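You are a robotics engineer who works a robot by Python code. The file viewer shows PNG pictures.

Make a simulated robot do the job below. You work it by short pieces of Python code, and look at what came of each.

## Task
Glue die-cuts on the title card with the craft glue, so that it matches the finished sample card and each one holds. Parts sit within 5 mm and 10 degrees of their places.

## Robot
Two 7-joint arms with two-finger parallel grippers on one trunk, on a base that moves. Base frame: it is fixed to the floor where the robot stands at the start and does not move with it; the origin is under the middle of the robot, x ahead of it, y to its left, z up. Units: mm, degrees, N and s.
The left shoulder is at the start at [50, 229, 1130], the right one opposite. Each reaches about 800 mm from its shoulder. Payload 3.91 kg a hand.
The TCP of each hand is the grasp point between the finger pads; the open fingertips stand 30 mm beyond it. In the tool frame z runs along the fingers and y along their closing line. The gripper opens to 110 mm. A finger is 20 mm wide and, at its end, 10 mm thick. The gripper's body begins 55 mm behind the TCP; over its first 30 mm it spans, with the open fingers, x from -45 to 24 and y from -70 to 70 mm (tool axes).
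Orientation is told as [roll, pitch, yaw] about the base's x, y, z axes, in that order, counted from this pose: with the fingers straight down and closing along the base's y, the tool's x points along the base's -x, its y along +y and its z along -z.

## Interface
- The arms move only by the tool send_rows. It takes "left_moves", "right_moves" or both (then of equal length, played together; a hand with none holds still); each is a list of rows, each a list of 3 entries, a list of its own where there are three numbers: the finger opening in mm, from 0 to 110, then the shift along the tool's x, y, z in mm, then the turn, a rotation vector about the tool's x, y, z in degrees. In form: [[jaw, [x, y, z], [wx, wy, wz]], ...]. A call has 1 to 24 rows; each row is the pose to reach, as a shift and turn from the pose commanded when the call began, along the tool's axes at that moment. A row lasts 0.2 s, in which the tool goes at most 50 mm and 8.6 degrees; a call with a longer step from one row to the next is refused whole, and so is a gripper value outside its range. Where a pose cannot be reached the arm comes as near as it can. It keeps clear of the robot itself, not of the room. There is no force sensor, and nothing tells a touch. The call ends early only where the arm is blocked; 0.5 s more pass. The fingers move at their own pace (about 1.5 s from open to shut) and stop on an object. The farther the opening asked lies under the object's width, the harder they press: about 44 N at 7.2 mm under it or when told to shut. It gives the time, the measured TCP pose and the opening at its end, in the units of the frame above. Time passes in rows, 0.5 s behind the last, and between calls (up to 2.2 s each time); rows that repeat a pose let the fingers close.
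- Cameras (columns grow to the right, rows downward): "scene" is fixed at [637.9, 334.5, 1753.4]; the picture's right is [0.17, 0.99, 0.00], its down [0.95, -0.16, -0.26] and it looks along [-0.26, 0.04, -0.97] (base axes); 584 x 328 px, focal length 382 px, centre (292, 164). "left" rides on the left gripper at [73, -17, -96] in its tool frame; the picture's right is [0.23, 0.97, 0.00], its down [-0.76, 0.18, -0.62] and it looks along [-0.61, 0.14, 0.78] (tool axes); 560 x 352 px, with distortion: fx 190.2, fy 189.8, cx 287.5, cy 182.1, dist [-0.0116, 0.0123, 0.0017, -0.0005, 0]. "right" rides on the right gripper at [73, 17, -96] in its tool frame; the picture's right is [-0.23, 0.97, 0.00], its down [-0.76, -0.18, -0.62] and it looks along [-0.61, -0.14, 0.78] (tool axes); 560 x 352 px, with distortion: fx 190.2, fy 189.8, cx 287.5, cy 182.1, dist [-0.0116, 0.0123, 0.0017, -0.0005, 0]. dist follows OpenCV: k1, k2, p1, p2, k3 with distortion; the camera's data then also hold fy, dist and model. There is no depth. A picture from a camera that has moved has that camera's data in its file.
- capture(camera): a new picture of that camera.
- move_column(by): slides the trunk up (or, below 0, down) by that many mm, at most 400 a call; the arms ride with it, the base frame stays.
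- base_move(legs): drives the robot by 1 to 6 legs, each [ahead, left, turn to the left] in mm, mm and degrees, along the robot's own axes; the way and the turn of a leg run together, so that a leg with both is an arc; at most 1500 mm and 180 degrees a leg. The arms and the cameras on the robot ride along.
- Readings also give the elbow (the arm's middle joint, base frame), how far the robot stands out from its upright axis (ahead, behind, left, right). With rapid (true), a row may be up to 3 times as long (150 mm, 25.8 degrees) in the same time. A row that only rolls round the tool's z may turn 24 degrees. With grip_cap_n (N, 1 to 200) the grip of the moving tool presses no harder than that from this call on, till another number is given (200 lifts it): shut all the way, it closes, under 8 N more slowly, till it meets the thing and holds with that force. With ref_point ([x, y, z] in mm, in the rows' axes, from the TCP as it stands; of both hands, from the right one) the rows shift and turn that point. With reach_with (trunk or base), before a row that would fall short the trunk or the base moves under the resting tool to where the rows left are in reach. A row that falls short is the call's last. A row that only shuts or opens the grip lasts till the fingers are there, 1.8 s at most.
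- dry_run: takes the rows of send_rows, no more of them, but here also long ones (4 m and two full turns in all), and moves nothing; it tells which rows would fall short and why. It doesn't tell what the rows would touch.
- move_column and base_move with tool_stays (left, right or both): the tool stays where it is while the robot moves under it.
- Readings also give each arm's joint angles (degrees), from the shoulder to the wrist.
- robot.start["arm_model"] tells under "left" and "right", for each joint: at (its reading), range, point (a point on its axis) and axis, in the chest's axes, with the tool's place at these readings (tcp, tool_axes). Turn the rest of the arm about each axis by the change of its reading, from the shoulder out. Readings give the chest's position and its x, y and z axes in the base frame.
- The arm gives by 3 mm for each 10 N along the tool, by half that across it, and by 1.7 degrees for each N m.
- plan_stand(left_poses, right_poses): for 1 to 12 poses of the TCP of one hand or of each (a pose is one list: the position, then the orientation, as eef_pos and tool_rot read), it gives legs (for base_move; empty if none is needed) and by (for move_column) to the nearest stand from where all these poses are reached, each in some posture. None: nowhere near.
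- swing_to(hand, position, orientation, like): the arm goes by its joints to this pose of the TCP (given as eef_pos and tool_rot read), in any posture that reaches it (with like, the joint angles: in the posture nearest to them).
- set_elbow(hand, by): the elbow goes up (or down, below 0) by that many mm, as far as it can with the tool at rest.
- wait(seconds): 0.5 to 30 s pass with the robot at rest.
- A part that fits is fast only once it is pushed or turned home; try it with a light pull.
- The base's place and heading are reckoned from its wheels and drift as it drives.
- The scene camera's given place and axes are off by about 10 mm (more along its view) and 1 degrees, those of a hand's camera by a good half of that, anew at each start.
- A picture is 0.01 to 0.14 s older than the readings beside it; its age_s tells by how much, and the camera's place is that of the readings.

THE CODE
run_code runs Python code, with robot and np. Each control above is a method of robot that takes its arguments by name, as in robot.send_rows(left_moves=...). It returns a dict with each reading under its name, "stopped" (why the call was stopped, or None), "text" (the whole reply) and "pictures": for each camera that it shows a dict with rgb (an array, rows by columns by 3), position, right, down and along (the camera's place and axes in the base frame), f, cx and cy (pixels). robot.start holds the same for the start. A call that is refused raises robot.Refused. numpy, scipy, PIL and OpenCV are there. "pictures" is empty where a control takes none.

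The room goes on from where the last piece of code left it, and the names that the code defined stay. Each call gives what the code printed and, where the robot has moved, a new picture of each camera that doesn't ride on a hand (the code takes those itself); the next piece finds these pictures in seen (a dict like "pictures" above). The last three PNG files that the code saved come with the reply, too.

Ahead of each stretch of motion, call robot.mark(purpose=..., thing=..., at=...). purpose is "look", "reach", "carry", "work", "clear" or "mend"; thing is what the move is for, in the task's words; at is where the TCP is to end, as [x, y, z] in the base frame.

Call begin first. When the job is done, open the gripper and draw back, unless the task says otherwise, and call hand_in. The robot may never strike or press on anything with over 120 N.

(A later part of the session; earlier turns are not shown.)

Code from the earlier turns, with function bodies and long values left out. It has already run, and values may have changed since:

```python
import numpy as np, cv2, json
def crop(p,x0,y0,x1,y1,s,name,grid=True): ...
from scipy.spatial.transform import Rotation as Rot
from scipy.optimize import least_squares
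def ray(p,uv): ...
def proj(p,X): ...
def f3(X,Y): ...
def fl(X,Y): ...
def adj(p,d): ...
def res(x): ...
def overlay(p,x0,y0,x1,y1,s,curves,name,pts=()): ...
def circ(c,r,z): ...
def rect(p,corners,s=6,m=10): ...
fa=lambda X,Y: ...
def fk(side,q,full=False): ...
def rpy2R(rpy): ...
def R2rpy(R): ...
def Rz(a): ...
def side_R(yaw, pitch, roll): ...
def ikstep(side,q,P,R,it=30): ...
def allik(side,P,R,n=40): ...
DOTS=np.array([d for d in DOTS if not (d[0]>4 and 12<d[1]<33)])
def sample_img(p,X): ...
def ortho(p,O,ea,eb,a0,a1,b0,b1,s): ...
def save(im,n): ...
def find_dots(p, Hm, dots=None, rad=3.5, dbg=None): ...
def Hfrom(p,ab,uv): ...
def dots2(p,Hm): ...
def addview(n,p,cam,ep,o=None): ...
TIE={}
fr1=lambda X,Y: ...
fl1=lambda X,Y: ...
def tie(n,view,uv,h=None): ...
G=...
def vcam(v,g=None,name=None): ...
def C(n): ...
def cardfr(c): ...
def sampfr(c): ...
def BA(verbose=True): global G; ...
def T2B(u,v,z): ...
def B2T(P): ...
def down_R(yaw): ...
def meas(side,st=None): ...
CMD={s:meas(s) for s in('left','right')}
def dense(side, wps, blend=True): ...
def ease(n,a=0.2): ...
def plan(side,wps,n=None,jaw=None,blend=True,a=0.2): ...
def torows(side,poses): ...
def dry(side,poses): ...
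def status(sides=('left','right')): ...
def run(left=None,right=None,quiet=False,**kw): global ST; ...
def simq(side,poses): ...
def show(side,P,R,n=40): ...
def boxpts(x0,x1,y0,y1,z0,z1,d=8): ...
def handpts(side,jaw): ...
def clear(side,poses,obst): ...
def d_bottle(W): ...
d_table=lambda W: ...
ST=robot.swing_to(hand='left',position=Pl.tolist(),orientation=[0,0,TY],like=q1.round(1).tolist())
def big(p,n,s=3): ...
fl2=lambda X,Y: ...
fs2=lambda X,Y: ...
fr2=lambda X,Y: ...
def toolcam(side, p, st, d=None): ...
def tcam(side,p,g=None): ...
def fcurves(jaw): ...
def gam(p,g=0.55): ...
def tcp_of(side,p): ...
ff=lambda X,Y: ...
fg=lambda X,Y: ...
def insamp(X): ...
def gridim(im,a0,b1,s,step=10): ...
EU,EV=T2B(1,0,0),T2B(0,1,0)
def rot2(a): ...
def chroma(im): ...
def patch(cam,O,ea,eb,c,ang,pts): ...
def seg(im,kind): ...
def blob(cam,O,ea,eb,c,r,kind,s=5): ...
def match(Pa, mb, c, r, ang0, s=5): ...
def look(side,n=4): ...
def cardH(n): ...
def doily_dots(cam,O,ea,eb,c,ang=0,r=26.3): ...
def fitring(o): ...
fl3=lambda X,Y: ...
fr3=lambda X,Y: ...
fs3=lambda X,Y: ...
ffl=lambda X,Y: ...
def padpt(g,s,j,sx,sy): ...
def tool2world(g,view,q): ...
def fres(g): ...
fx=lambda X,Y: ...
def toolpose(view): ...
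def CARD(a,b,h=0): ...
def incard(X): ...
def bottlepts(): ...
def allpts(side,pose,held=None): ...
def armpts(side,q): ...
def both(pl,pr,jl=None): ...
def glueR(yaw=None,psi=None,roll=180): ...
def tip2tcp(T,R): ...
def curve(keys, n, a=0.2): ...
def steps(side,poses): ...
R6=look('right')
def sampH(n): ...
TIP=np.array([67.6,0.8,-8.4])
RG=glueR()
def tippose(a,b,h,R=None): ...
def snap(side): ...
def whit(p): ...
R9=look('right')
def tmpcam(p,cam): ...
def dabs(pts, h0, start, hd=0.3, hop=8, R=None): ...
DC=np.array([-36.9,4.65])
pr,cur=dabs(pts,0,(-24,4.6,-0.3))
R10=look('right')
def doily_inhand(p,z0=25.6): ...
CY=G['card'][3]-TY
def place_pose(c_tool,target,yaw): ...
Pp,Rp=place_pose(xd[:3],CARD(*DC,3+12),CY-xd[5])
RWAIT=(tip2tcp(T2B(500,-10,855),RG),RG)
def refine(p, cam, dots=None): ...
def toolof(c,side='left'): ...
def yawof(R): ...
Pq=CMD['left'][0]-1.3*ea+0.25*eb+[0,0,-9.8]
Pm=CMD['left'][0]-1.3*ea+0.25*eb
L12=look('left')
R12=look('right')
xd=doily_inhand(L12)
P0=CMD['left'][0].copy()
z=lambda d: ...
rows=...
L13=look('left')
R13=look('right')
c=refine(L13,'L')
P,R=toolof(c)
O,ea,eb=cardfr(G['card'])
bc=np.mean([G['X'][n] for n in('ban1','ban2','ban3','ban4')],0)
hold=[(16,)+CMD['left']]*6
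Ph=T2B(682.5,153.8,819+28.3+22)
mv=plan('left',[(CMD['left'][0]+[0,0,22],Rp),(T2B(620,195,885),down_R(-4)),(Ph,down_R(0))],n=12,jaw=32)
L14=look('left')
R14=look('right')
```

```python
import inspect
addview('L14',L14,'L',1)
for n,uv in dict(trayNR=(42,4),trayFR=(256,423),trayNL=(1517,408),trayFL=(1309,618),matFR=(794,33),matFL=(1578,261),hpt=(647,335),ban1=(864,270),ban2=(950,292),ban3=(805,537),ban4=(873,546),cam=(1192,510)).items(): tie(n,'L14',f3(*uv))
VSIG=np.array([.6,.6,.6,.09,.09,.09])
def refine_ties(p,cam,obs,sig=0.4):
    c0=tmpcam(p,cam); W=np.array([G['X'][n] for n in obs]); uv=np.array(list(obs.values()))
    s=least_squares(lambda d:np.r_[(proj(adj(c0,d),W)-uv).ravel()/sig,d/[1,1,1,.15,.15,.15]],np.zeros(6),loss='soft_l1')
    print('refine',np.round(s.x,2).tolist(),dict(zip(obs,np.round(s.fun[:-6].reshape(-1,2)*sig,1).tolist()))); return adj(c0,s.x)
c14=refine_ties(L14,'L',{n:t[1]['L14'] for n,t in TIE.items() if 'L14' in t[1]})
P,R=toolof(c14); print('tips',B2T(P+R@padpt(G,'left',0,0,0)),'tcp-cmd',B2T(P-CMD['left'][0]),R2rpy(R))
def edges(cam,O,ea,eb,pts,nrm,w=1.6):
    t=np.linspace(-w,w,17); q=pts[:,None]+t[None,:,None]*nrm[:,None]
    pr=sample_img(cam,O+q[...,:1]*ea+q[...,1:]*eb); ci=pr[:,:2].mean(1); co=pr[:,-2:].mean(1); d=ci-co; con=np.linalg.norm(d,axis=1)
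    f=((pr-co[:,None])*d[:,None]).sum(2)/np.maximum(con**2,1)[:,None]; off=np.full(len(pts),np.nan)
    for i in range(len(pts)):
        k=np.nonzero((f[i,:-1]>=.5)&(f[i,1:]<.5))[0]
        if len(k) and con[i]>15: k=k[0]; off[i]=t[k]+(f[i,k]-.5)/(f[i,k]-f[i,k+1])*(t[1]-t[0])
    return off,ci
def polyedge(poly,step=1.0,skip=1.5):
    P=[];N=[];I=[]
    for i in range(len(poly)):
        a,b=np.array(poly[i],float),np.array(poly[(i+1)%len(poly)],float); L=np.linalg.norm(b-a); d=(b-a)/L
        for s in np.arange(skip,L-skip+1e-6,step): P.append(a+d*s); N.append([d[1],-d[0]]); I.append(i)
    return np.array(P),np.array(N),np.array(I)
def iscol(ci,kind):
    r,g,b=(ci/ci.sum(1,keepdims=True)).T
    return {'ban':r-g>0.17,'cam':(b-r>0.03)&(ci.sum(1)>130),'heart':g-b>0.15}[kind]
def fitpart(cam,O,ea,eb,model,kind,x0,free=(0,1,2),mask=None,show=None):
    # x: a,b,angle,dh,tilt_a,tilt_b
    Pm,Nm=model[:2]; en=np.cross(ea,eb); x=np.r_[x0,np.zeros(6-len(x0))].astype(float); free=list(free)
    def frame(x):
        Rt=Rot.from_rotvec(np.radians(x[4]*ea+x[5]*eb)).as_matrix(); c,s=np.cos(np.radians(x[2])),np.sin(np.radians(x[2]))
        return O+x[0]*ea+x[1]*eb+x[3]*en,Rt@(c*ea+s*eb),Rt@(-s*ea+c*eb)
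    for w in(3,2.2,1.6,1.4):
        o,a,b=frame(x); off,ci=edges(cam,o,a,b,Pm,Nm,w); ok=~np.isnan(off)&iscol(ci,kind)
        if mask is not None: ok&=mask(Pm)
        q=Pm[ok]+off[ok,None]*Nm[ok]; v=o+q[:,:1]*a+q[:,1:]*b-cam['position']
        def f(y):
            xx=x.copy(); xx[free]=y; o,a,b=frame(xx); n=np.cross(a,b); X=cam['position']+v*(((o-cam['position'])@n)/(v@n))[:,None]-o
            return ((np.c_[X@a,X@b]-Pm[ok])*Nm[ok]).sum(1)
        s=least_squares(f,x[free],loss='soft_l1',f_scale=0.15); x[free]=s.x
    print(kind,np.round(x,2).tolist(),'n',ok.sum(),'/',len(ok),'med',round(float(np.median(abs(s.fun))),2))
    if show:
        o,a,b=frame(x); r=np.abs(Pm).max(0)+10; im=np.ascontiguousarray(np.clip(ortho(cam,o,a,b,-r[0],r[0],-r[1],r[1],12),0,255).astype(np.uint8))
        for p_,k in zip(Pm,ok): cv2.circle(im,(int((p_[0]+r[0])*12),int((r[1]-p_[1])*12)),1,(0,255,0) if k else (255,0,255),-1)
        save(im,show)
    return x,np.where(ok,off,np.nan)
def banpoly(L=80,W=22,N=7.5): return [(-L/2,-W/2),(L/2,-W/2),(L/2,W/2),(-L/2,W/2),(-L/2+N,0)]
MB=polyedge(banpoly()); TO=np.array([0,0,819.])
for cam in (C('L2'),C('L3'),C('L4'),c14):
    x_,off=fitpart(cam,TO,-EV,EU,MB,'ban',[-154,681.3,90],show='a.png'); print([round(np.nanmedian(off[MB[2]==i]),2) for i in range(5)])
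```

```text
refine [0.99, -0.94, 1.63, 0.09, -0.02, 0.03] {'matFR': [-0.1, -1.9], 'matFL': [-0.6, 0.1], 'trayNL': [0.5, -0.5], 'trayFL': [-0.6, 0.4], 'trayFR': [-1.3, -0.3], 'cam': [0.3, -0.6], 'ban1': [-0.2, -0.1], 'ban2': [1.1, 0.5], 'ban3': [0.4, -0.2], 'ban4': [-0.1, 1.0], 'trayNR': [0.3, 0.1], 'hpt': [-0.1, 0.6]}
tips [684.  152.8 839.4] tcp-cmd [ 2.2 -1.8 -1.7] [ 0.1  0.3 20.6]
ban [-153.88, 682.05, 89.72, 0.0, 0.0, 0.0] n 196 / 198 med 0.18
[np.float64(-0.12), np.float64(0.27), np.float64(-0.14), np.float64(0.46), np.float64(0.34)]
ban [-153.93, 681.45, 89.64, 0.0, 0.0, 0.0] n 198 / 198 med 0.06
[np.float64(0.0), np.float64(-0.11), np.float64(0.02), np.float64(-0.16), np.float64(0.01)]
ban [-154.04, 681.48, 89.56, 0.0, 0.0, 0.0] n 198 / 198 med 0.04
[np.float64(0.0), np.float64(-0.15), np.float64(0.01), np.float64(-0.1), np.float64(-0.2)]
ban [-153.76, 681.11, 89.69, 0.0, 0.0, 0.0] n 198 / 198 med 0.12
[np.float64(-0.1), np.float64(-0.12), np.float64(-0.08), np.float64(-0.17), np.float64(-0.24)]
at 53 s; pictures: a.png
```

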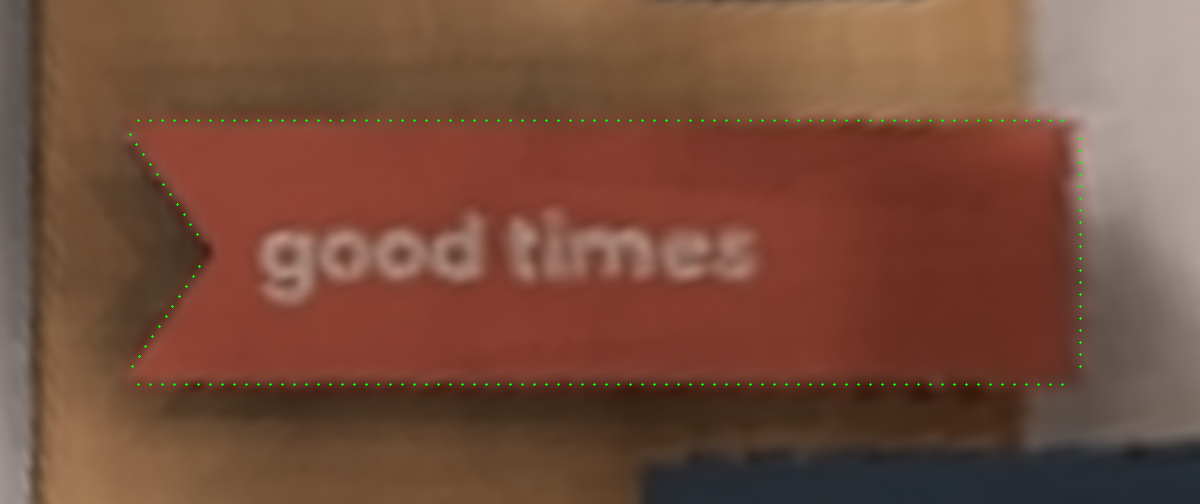

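```python
Pb=CMD['left'][0]+T2B(-1.6,1.0,-23.8); Rb=down_R(-0.35)
robot.mark(purpose='reach',thing='banner die-cut',at=Pb.round(0).tolist())
run(left=plan('left',[(Pb,Rb)],n=5,jaw=32))
L15=look('left')
def edge_refine(p,cam,parts):
    # parts: list of (O,ea,eb,model,kind,pose)
    c=tmpcam(p,cam); c0=c; d=np.zeros(6)
    for w in(3,2,1.5):
        UV=[];W=[];Nn=[]
        for O,ea,eb,model,kind,x in parts:
            Pm=x[:2]+model[0]@rot2(x[2]).T; Nm=model[1]@rot2(x[2]).T; off,ci=edges(c,O,ea,eb,Pm,Nm,w); ok=~np.isnan(off)&iscol(ci,kind)
            q=Pm[ok]+off[ok,None]*Nm[ok]; UV.append(proj(c,O+q[:,:1]*ea+q[:,1:]*eb)); W.append(O+Pm[ok][:,:1]*ea+Pm[ok][:,1:]*eb); Nn.append(Nm[ok][:,:1]*ea+Nm[ok][:,1:]*eb)
        UV,W,Nn=map(np.vstack,(UV,W,Nn))
        def f(d):
            cc=adj(c0,d); v=ray(cc,UV); X=cc['position']+v*((W[:,2]-cc['position'][2])/v[:,2])[:,None]
            return np.r_[((X-W)*Nn).sum(1)/0.3,d/[1,1,1,.1,.1,.1]]
        s=least_squares(f,d,loss='soft_l1'); d=s.x; c=adj(c0,d)
    print('edge refine',np.round(d,2).tolist(),len(W),round(float(np.median(abs(s.fun[:-6])))*.3,2)); return c
MB=polyedge(banpoly(79.8,21.95,7.55)); XB=np.array([-154.0,681.45,89.62])
for p in(L14,L15):
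    c=edge_refine(p,'L',[(TO,-EV,EU,MB,'ban',XB)]); P,R=toolof(c); print('tips',B2T(P+R@padpt(G,'left',0,0,0)),'tcp-cmd',B2T(P-CMD['left'][0]),R2rpy(R))
big(L15,'a.png')
```

```text
left T [681.6 154.7 844.4] err(T) [ 0.7 -0.1 -1.1] rot err [-0.   0.3  0.3] jaw 32.3 q [82.5, 20.6, -97.1, 73.2, 86.1, -78.8, 53.7] elbow [ 492.  377. 1095.]
t 54.4 chest z 1137.2 stopped None
left cam-derived T [681.9 152.9 844.2] err [ 1.  -1.9 -1.3] rot err [0.03, 0.39, 0.24]
edge refine [1.09, -0.12, 1.16, -0.03, -0.02, -0.05] 195 0.07
tips [684.1 153.  840.2] tcp-cmd [ 3.9 -2.6 22.8] [ 0.1  0.4 20.5]
edge refine [0.91, 0.12, 0.57, 0.05, -0.02, 0.04] 195 0.08
tips [681.5 154.8 815.7] tcp-cmd [ 1.3 -0.9 -1.6] [ 0.2  0.3 20.5]
at 54 s; pictures: scene, a.png
```

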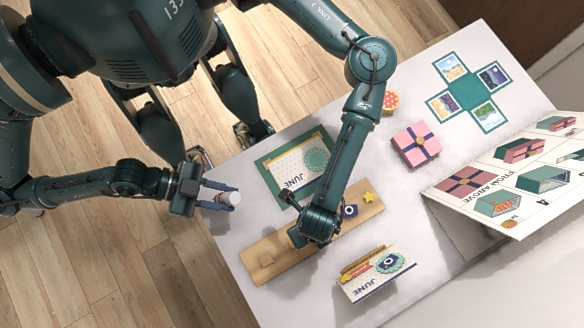

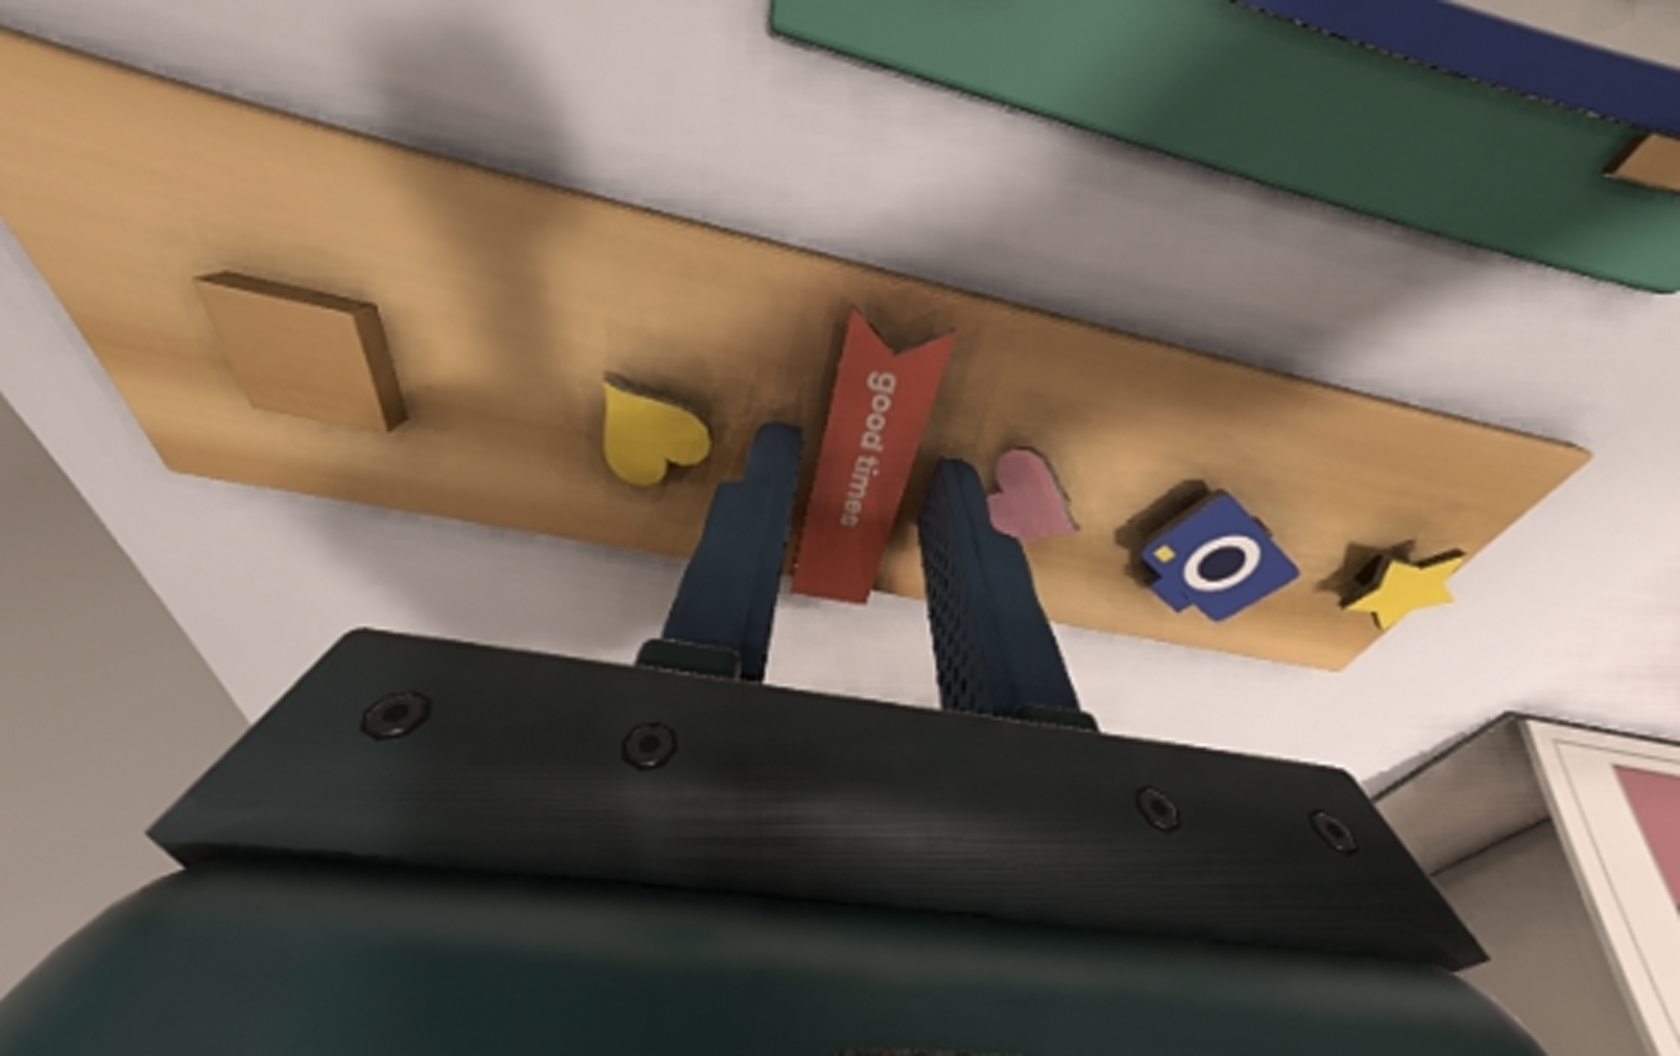

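```python
Pb2=Pb+T2B(0.3,-0.6,0.6)
robot.mark(purpose='reach',thing='banner die-cut',at=Pb2.round(0).tolist())
run(left=[(0,Pb2,Rb)]*3,grip_cap_n=6)
assert 19<ST['left_opening']<24
LW=(T2B(655,200,905),down_R(-90))
pl_=plan('left',[(Pb2+[0,0,32],Rb),LW],n=16,jaw=0)
BG=[(6,-28),(30,-28),(54,-28)]
pr=[(0,)+CMD['right']]*4+plan('right',[tippose(40,-34,34),tippose(*BG[0],16)],n=12,jaw=0)
both(pl_,pr,22); dry('left',pl_); dry('right',pr)
robot.mark(purpose='carry',thing='banner die-cut',at=LW[0].round(0).tolist())
run(left=pl_,right=pr)
L16=look('left'); R16=look('right'); big(L16,'a.png'); big(R16,'b.png')
```

```text
left T [682.  154.  845.5] err(T) [ 0.8 -0.2 -0.6] rot err [ 0.1  0.1 -0.2] jaw 21.6 q [82.5, 20.5, -97.0, 73.0, 86.2, -79.0, 53.1] elbow [ 490.  379. 1093.]
t 55.9 chest z 1137.2 stopped None
hand-hand [ 90.  99. 101.  97.  91.  83.  75.  69.  64.  61.  59.  58.  57.  50.  46.  45.] 
forearm-right [162. 171. 174. 177. 176. 171. 166. 162. 157. 153. 150. 147. 142. 137. 138. 140.] 
right low [47. 47. 47. 47. 47. 47. 47. 46. 45. 43. 41. 39. 36. 32. 22. 17.]
{'left': array([ 88.6,  31.7, -95.5,  87.5,  89. , -83.7, -33.9]), 'right': array([ 21.2,   0.7, -63.5, 107.6,  -2.3, -54.2,  23.5])}
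every row is in reach
every row is in reach
left T [654.5 199.8 905.7] err(T) [-0.5 -0.2  0.7] rot err [0.1 0.1 0.1] jaw 21.6 q [87.1, 31.7, -93.6, 87.1, 87.9, -84.9, -34.1] elbow [ 469.  436. 1120.]
right T [524.4 242.6 881.8] err(T) [-0.3  1.8 -0.1] rot err [-0.2 -0.2  0. ] jaw 28.9 q [20.8, 0.2, -63.2, 107.2, -2.5, -54.1, 22.9] elbow [ 313. -148.  853.]
t 59.6 chest z 1138.4 stopped None
left cam-derived T [653.5 200.2 904.8] err [-1.5  0.2 -0.2] rot err [0.08, 0.16, -0.03]
right cam-derived T [525.8 241.6 882.6] err [1.2 0.9 0.6] rot err [-0.06, -0.23, 0.1]
at 60 s; pictures: scene, a.png, b.png
```

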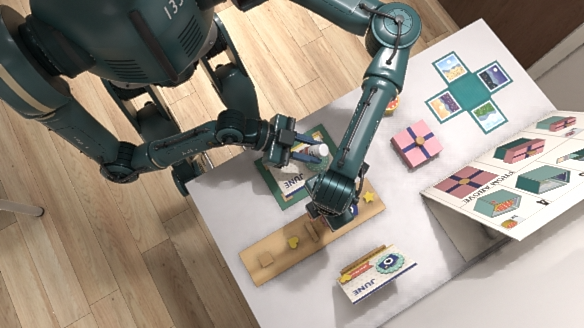

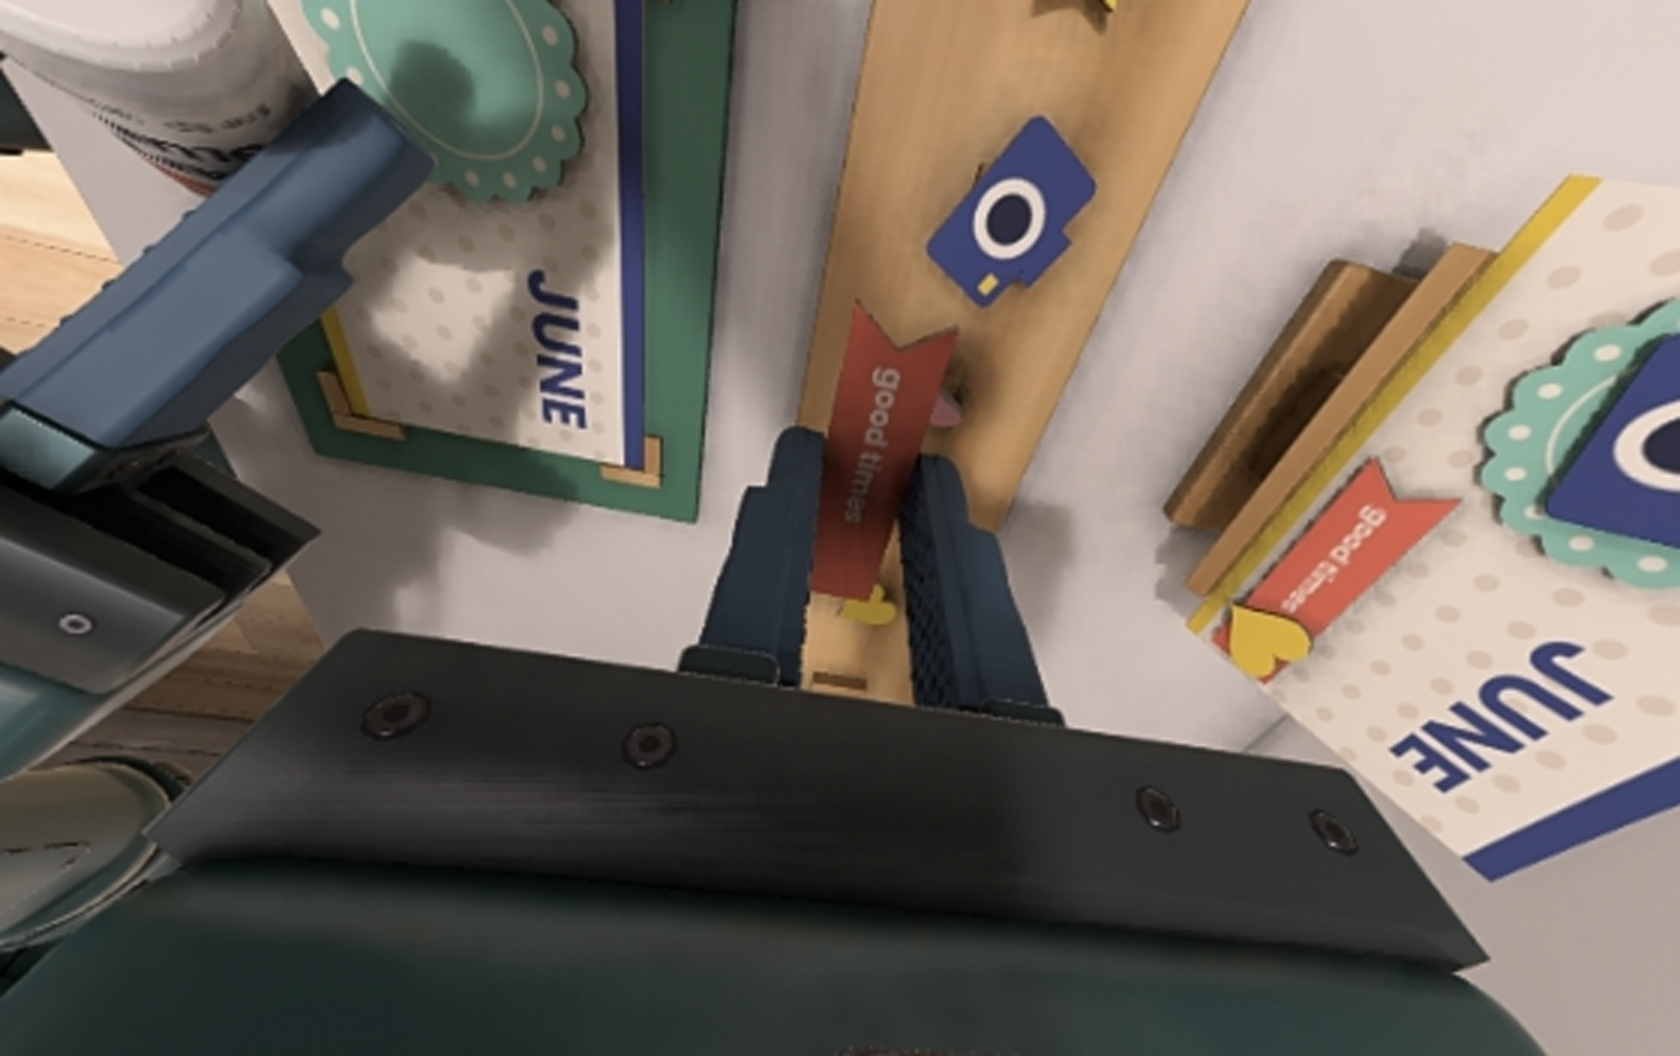

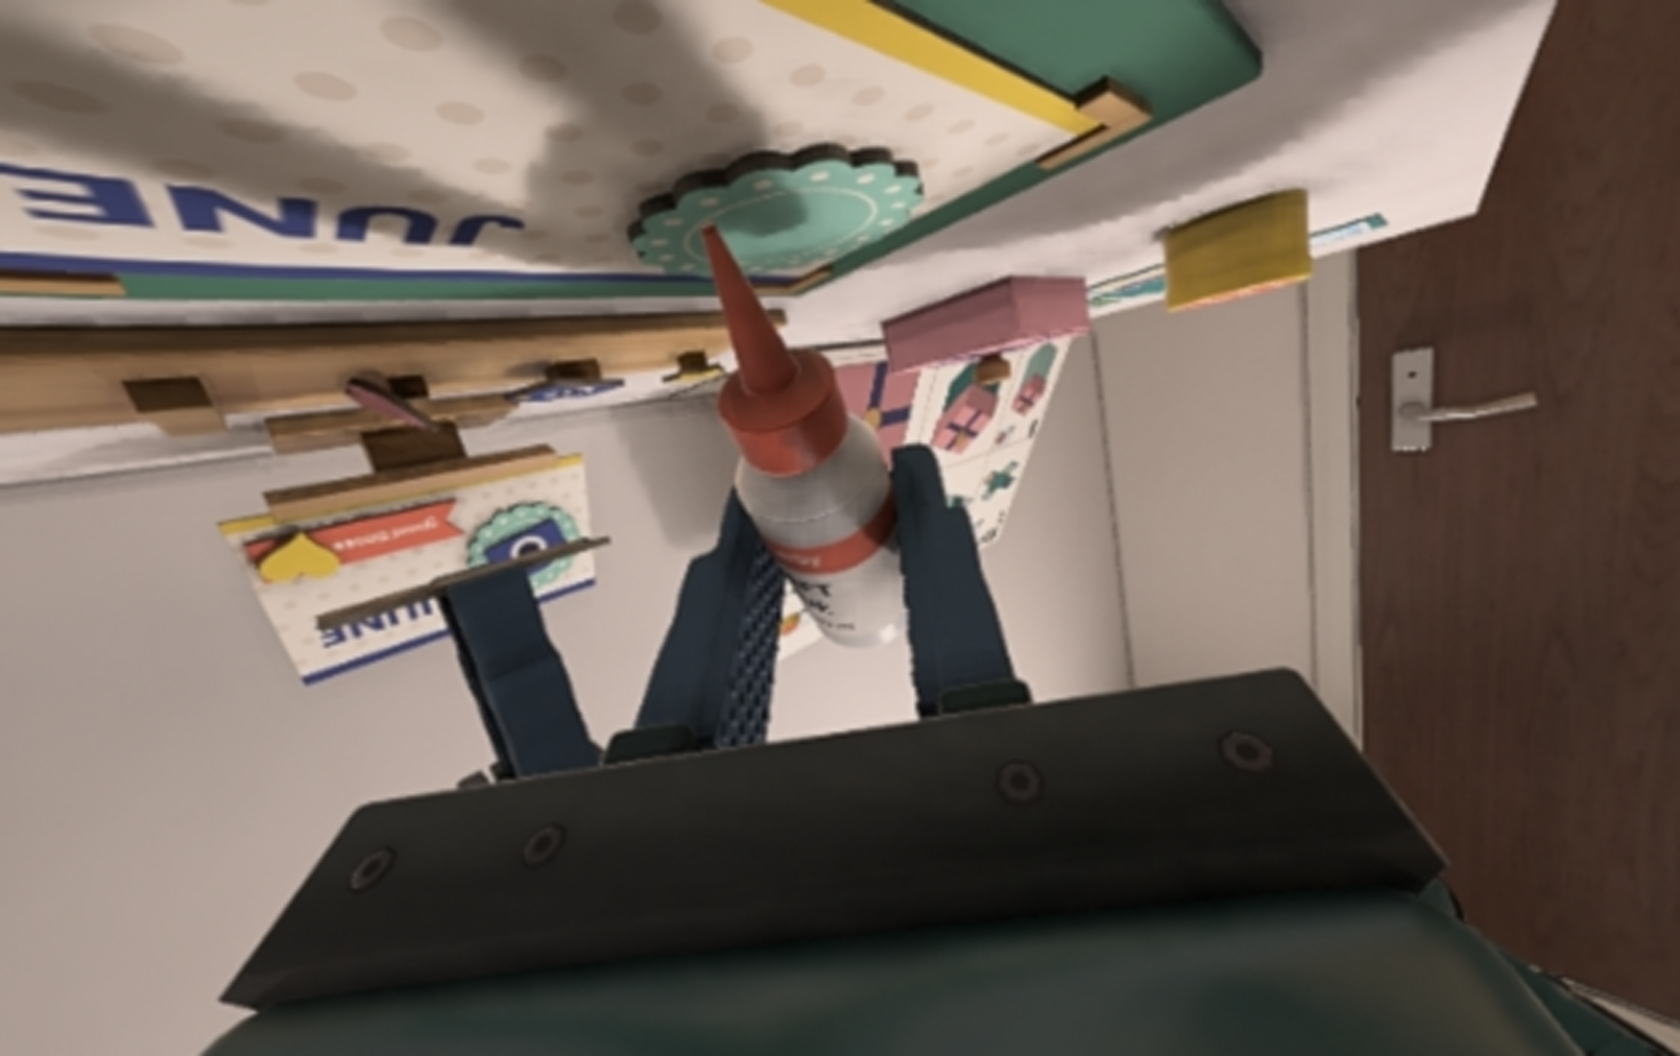

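```python
c=refine(R16,'R'); P,R=toolof(c,'right'); t=incard(P+R@TIP); print('tip',t)
c=refine(R10,'R'); P,R=toolof(c,'right'); print('tip R10',incard(P+R@TIP),'cmd',cur[:2],16)
c=refine(R9,'R'); P,R=toolof(c,'right'); print('tip R9 (touching)',incard(P+R@TIP))
assert abs(t[2]-16)<2.5
BG=[(7,-28),(30.5,-28),(54,-28)]
pr,cur=dabs(BG,0,(6,-28,16),hd=0.0)
pr+=[(0,)+tippose(cur[0],cur[1],5)]+[(0,)+tippose(*o) for o in[(cur[0]+3,cur[1]-2,14),(cur[0]+12,cur[1]-8,22),(cur[0]+22,cur[1]-13,26)]]
print(len(pr)); steps('right',pr); both([(0,)+CMD['left']],pr,22)
robot.mark(purpose='work',thing='craft glue',at=tippose(*BG[2],0)[0].round(0).tolist())
run(right=pr,grip_cap_n=20)
R17=look('right'); L17=look('left')
O,ea,eb=cardfr(G['card'])
save(np.vstack([gridim(ortho(tmpcam(p,k),O,ea,eb,-20,85,-55,0,10),-20,0,10) for p,k in((R17,'R'),(L17,'L'))]),'a.png'); big(R17,'b.png')
```

```text
refine 4 [-0.54, -0.95, -0.35, -0.03, 0.03, -0.02] rms 0.08
tip [  5.6 -28.4  16.8]
refine 4 [-0.14, -0.7, 0.73, -0.05, 0.03, -0.01] rms 0.22
tip R10 [-44.   17.4  16.5] cmd [-43.9  16.8] 16
refine 11 [0.03, -1.0, 0.21, 0.03, 0.04, -0.09] rms 0.12
tip R9 (touching) [-24.7   5.6   1. ]
23
max step 13.4 0.0
hand-hand [52. 55. 58. 58. 58. 53. 54. 61. 63. 66. 66. 66. 62. 67. 70. 71. 71. 71. 71. 71. 66. 63. 64.] 
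forearm-right [146. 150. 152. 152. 152. 147. 148. 153. 156. 158. 158. 158. 154. 155. 160. 163. 166. 166. 166. 162. 157. 158. 160.] 
right low [ 8.  4.  1.  1.  1.  7. 10.  8.  4.  1.  1.  1.  7. 10.  8.  4.  1.  1.  1.  6. 15. 23. 27.]
{'left': array([ 87.1,  31.9, -93.6,  87.5,  87.7, -84.7, -33.9]), 'right': array([ 18.4,  12.6, -60.6, 121.1,   2.3, -55.9,  22.3])}
right T [511.9 170.8 893.2] err(T) [ 0.5 -0.1  1.3] rot err [-0.2 -0.1  0.1] jaw 28.3 q [19.3, 12.8, -61.0, 121.2, 2.5, -56.3, 22.9] elbow [ 305. -220.  849.]
t 64.7 chest z 1137.5 stopped None
right cam-derived T [512.6 170.6 891.8] err [ 1.2 -0.3 -0.1] rot err [-0.13, -0.22, 0.12]
left cam-derived T [653.2 200.7 905. ] err [-1.8  0.7 -0. ] rot err [0.08, 0.17, 0.05]
at 65 s; pictures: scene, a.png, b.png
```

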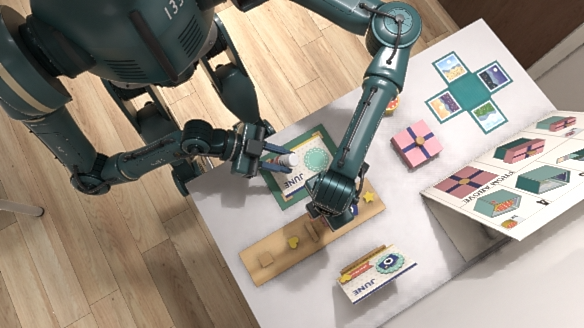

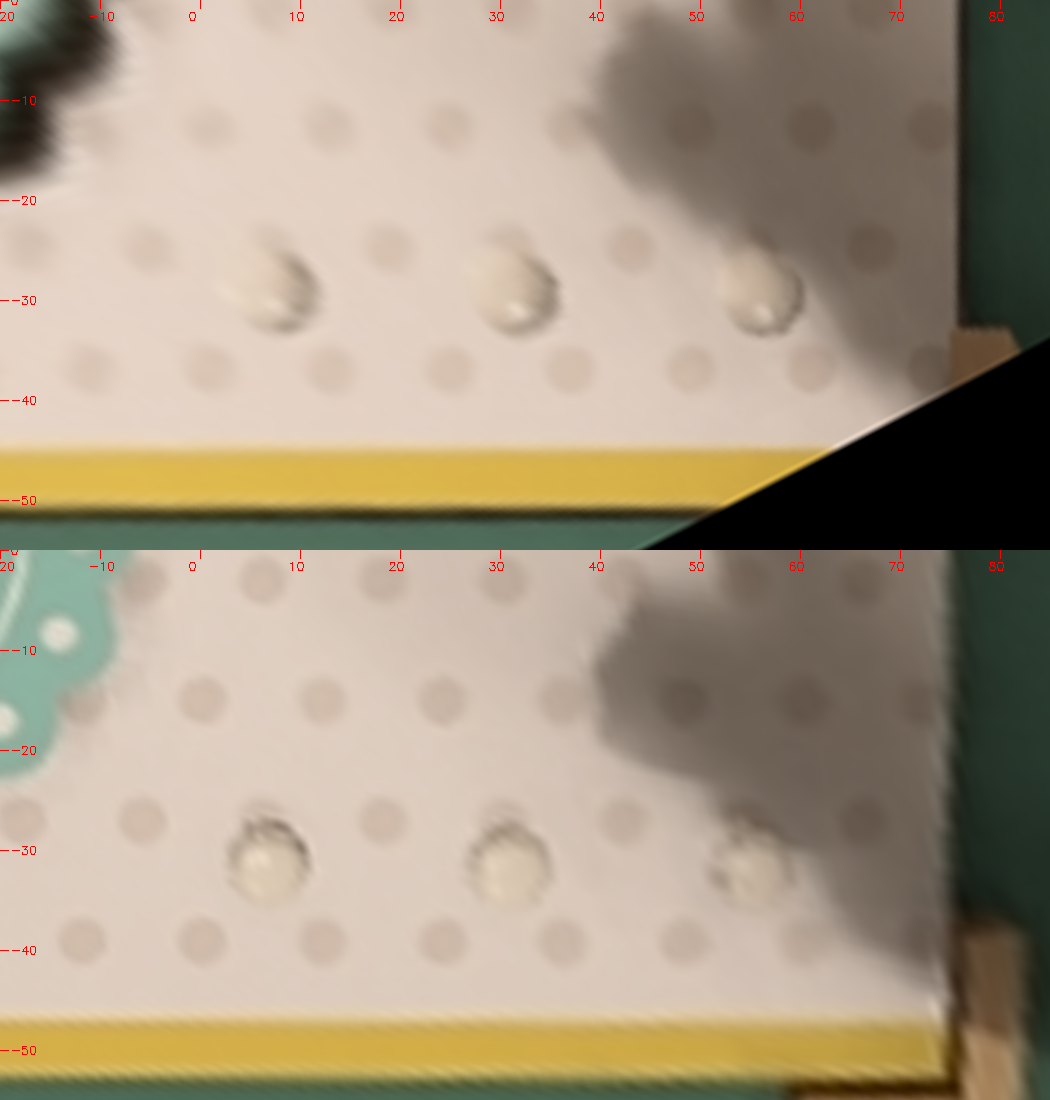

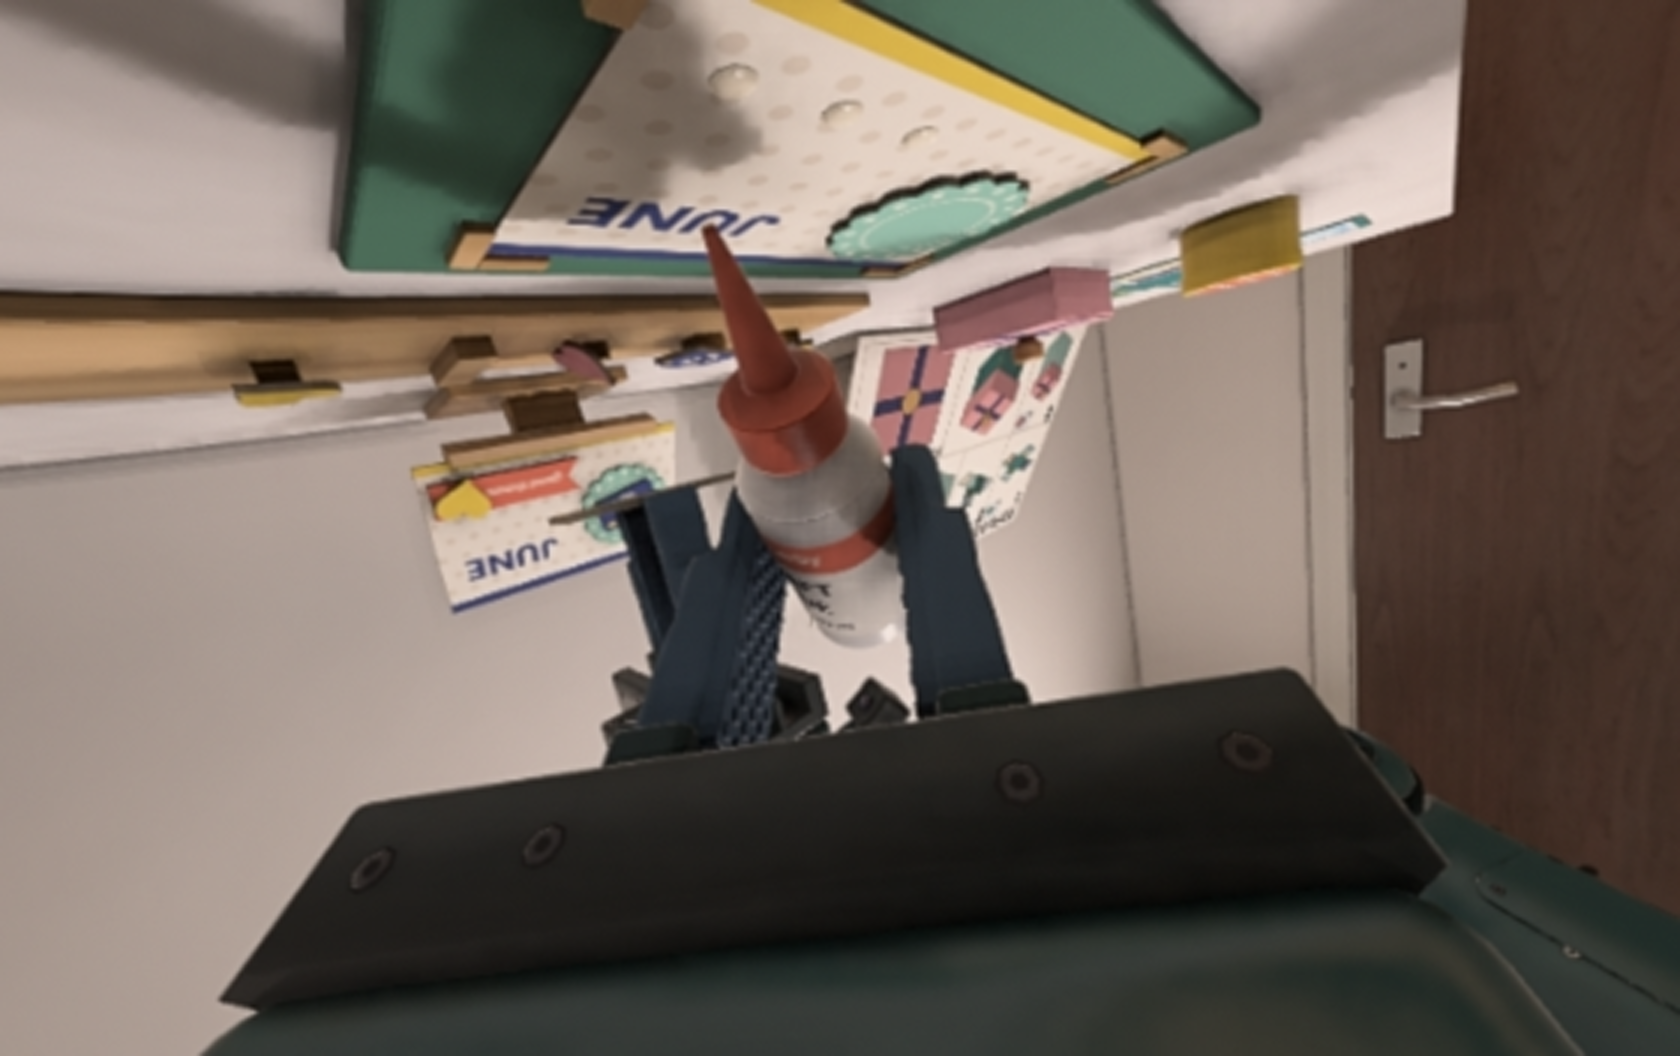

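```python
def refine(p,cam,fr=None,sig=(1.5,.2),dots=None,quiet=False):
    c0=tmpcam(p,cam); O,ea,eb=fr or cardfr(G['card']); k=G['card'][4]; c=c0; d=np.zeros(6)
    dots=ALLD if dots is None else dots
    for rad in(4.5,1.5):
        Hm=lambda q:proj(c,O+q[:,:1]*k*ea+q[:,1:]*k*eb)
        o=find_dots(p,Hm,dots=dots,rad=rad); ab=np.array([a for a,b in o]); uv=np.array([b for a,b in o]); W=O+ab[:,:1]*k*ea+ab[:,1:]*k*eb
        s=least_squares(lambda d:np.r_[(proj(adj(c0,d),W)-uv).ravel()/0.2,d/np.repeat(sig,3)],d,loss='soft_l1'); d=s.x; c=adj(c0,d)
    if not quiet: print('refine',len(o),np.round(d,2).tolist(),'rms',round(s.fun[:-6].std()*.2,2))
    return c
ALLD=DOTS
Os,sa,sb=sampfr(G['samp']); sn=np.cross(sa,sb)
cs16=refine(L16,'L',fr=(Os,sa,sb)); cs2=C('L2'); cs6=refine(R6,'R',fr=(Os,sa,sb))
for cam in(cs16,cs2,cs6): fitpart(cam,Os+3*sn,sa,sb,MB,'ban',[32,-28,0],mask=lambda P:(P[:,0]<10))
save(gridim(ortho(cs16,Os+6*sn,sa,sb,-60,80,-55,35,9),-60,35,9),'a.png')
TA,TB=np.array([0,-1.,0]),np.array([-1.,0,0])
def inhand(p,model,kind,x0,free=(0,1,2,3),z0=25.6,show=None):
    x,_=fitpart(tcam('left',p),np.array([0,0,z0]),TA,TB,model,kind,x0,free,show=show)
    return np.array([0,0,z0])+x[0]*TA+x[1]*TB+x[3]*np.cross(TA,TB),x[2]
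cb,ab_=inhand(L17,MB,'ban',[-0.5,-0.5,90],free=(0,1,2,3,4)); cb,ab_=inhand(L17,MB,'ban',[-0.5,-0.5,90]); print(cb,ab_)
BT=np.array([32,-28.])
Pp,Rp=place_pose(cb,CARD(*BT,3+13),CY-ab_); print(B2T(Pp))
pr=plan('right',[(CMD['right'][0]+T2B(0,-50,12),RG),RWAIT],n=8,jaw=0)
pl_=[(0,)+CMD['left']]*2+plan('left',[(Pp+T2B(38,4,30),Rp),(Pp,Rp)],n=10,jaw=0)
both(pl_,pr,22); dry('left',pl_)
robot.mark(purpose='carry',thing='banner die-cut',at=Pp.round(0).tolist())
run(left=pl_,right=pr,grip_cap_n=6)
L18=look('left'); big(L18,'b.png')
def where(p,model,kind,x0):
    c=refine(p,'L'); P,R=toolof(c); cp,ang=inhand(p,model,kind,x0)
    t=incard(P+R@cp); print('part top in card',t,'angle',round(yawof(R)+ang-CY,2),'tips',incard(P+R@padpt(G,'left',0,0,0)),'tcp-cmd',B2T(P-CMD['left'][0]),'tilt',R2rpy(R)[:2]); return t,yawof(R)+ang-CY
tw,aw=where(L18,MB,'ban',[-0.5,-0.5,90])
```

```text
refine 11 [1.32, 0.47, 1.5, 0.14, 0.03, 0.02] rms 0.08
refine 16 [-0.1, 0.41, -0.4, -0.01, -0.0, -0.06] rms 0.08
ban [31.09, -28.41, -0.33, 0.0, 0.0, 0.0] n 117 / 195 med 0.1
ban [31.63, -27.75, 0.38, 0.0, 0.0, 0.0] n 110 / 195 med 0.38
ban [31.65, -28.26, 0.69, 0.0, 0.0, 0.0] n 114 / 195 med 0.18
ban [-0.52, -2.32, 89.67, 0.66, 0.66, 0.0] n 155 / 195 med 0.12
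ban [-0.42, -2.52, 89.74, 1.24, 0.0, 0.0] n 155 / 195 med 0.13
[ 2.5  0.4 24.4] 89.73563142159716
[502.3 185.1 847.2]
hand-hand [62. 62. 61. 60. 67. 74. 84. 91. 89. 86. 84. 83.] 
forearm-right [160. 162. 159. 154. 150. 148. 149. 149. 141. 134. 126. 122.] 
right low [30. 36. 39. 42. 44. 46. 47. 47. 47. 47. 47. 47.]
{'left': array([  81.5,   40.1, -100.8,  120.5,   75.9,  -79.4,   -7.4]), 'right': array([ 18.1,  44.5, -48.3, 135.9,  24.4, -44.1,  21.5])}
every row is in reach
left T [501.5 185.5 847. ] err(T) [-0.7  0.4 -0.2] rot err [0.1 0.  0.1] jaw 21.6 q [81.4, 40.2, -100.9, 120.3, 75.8, -79.3, -7.5] elbow [ 445.  474. 1098.]
right T [523.2  17.1 912.3] err(T) [-0.7 -0.1 -0.4] rot err [-0.2 -0.1  0.1] jaw 28.5 q [18.0, 44.2, -48.4, 135.5, 24.3, -44.1, 21.2] elbow [ 278. -371.  919.]
t 67.4 chest z 1138.4 stopped None
left cam-derived T [500.1 187.5 847.1] err [-2.2  2.4 -0.1] rot err [0.03, 0.14, 0.16]
refine 7 [1.68, 1.88, 2.02, 0.13, 0.16, -0.02] rms 0.31
ban [-0.65, -1.66, 89.99, 0.49, 0.0, 0.0] n 159 / 195 med 0.09
part top in card [ 33.  -28.1  14.9] angle 0.29 tips [ 34.2 -27.9  11.8] tcp-cmd [-0.2 -0.2 -0.4] tilt [-0.2 -0.1]
at 67 s; pictures: scene, a.png, b.png
```

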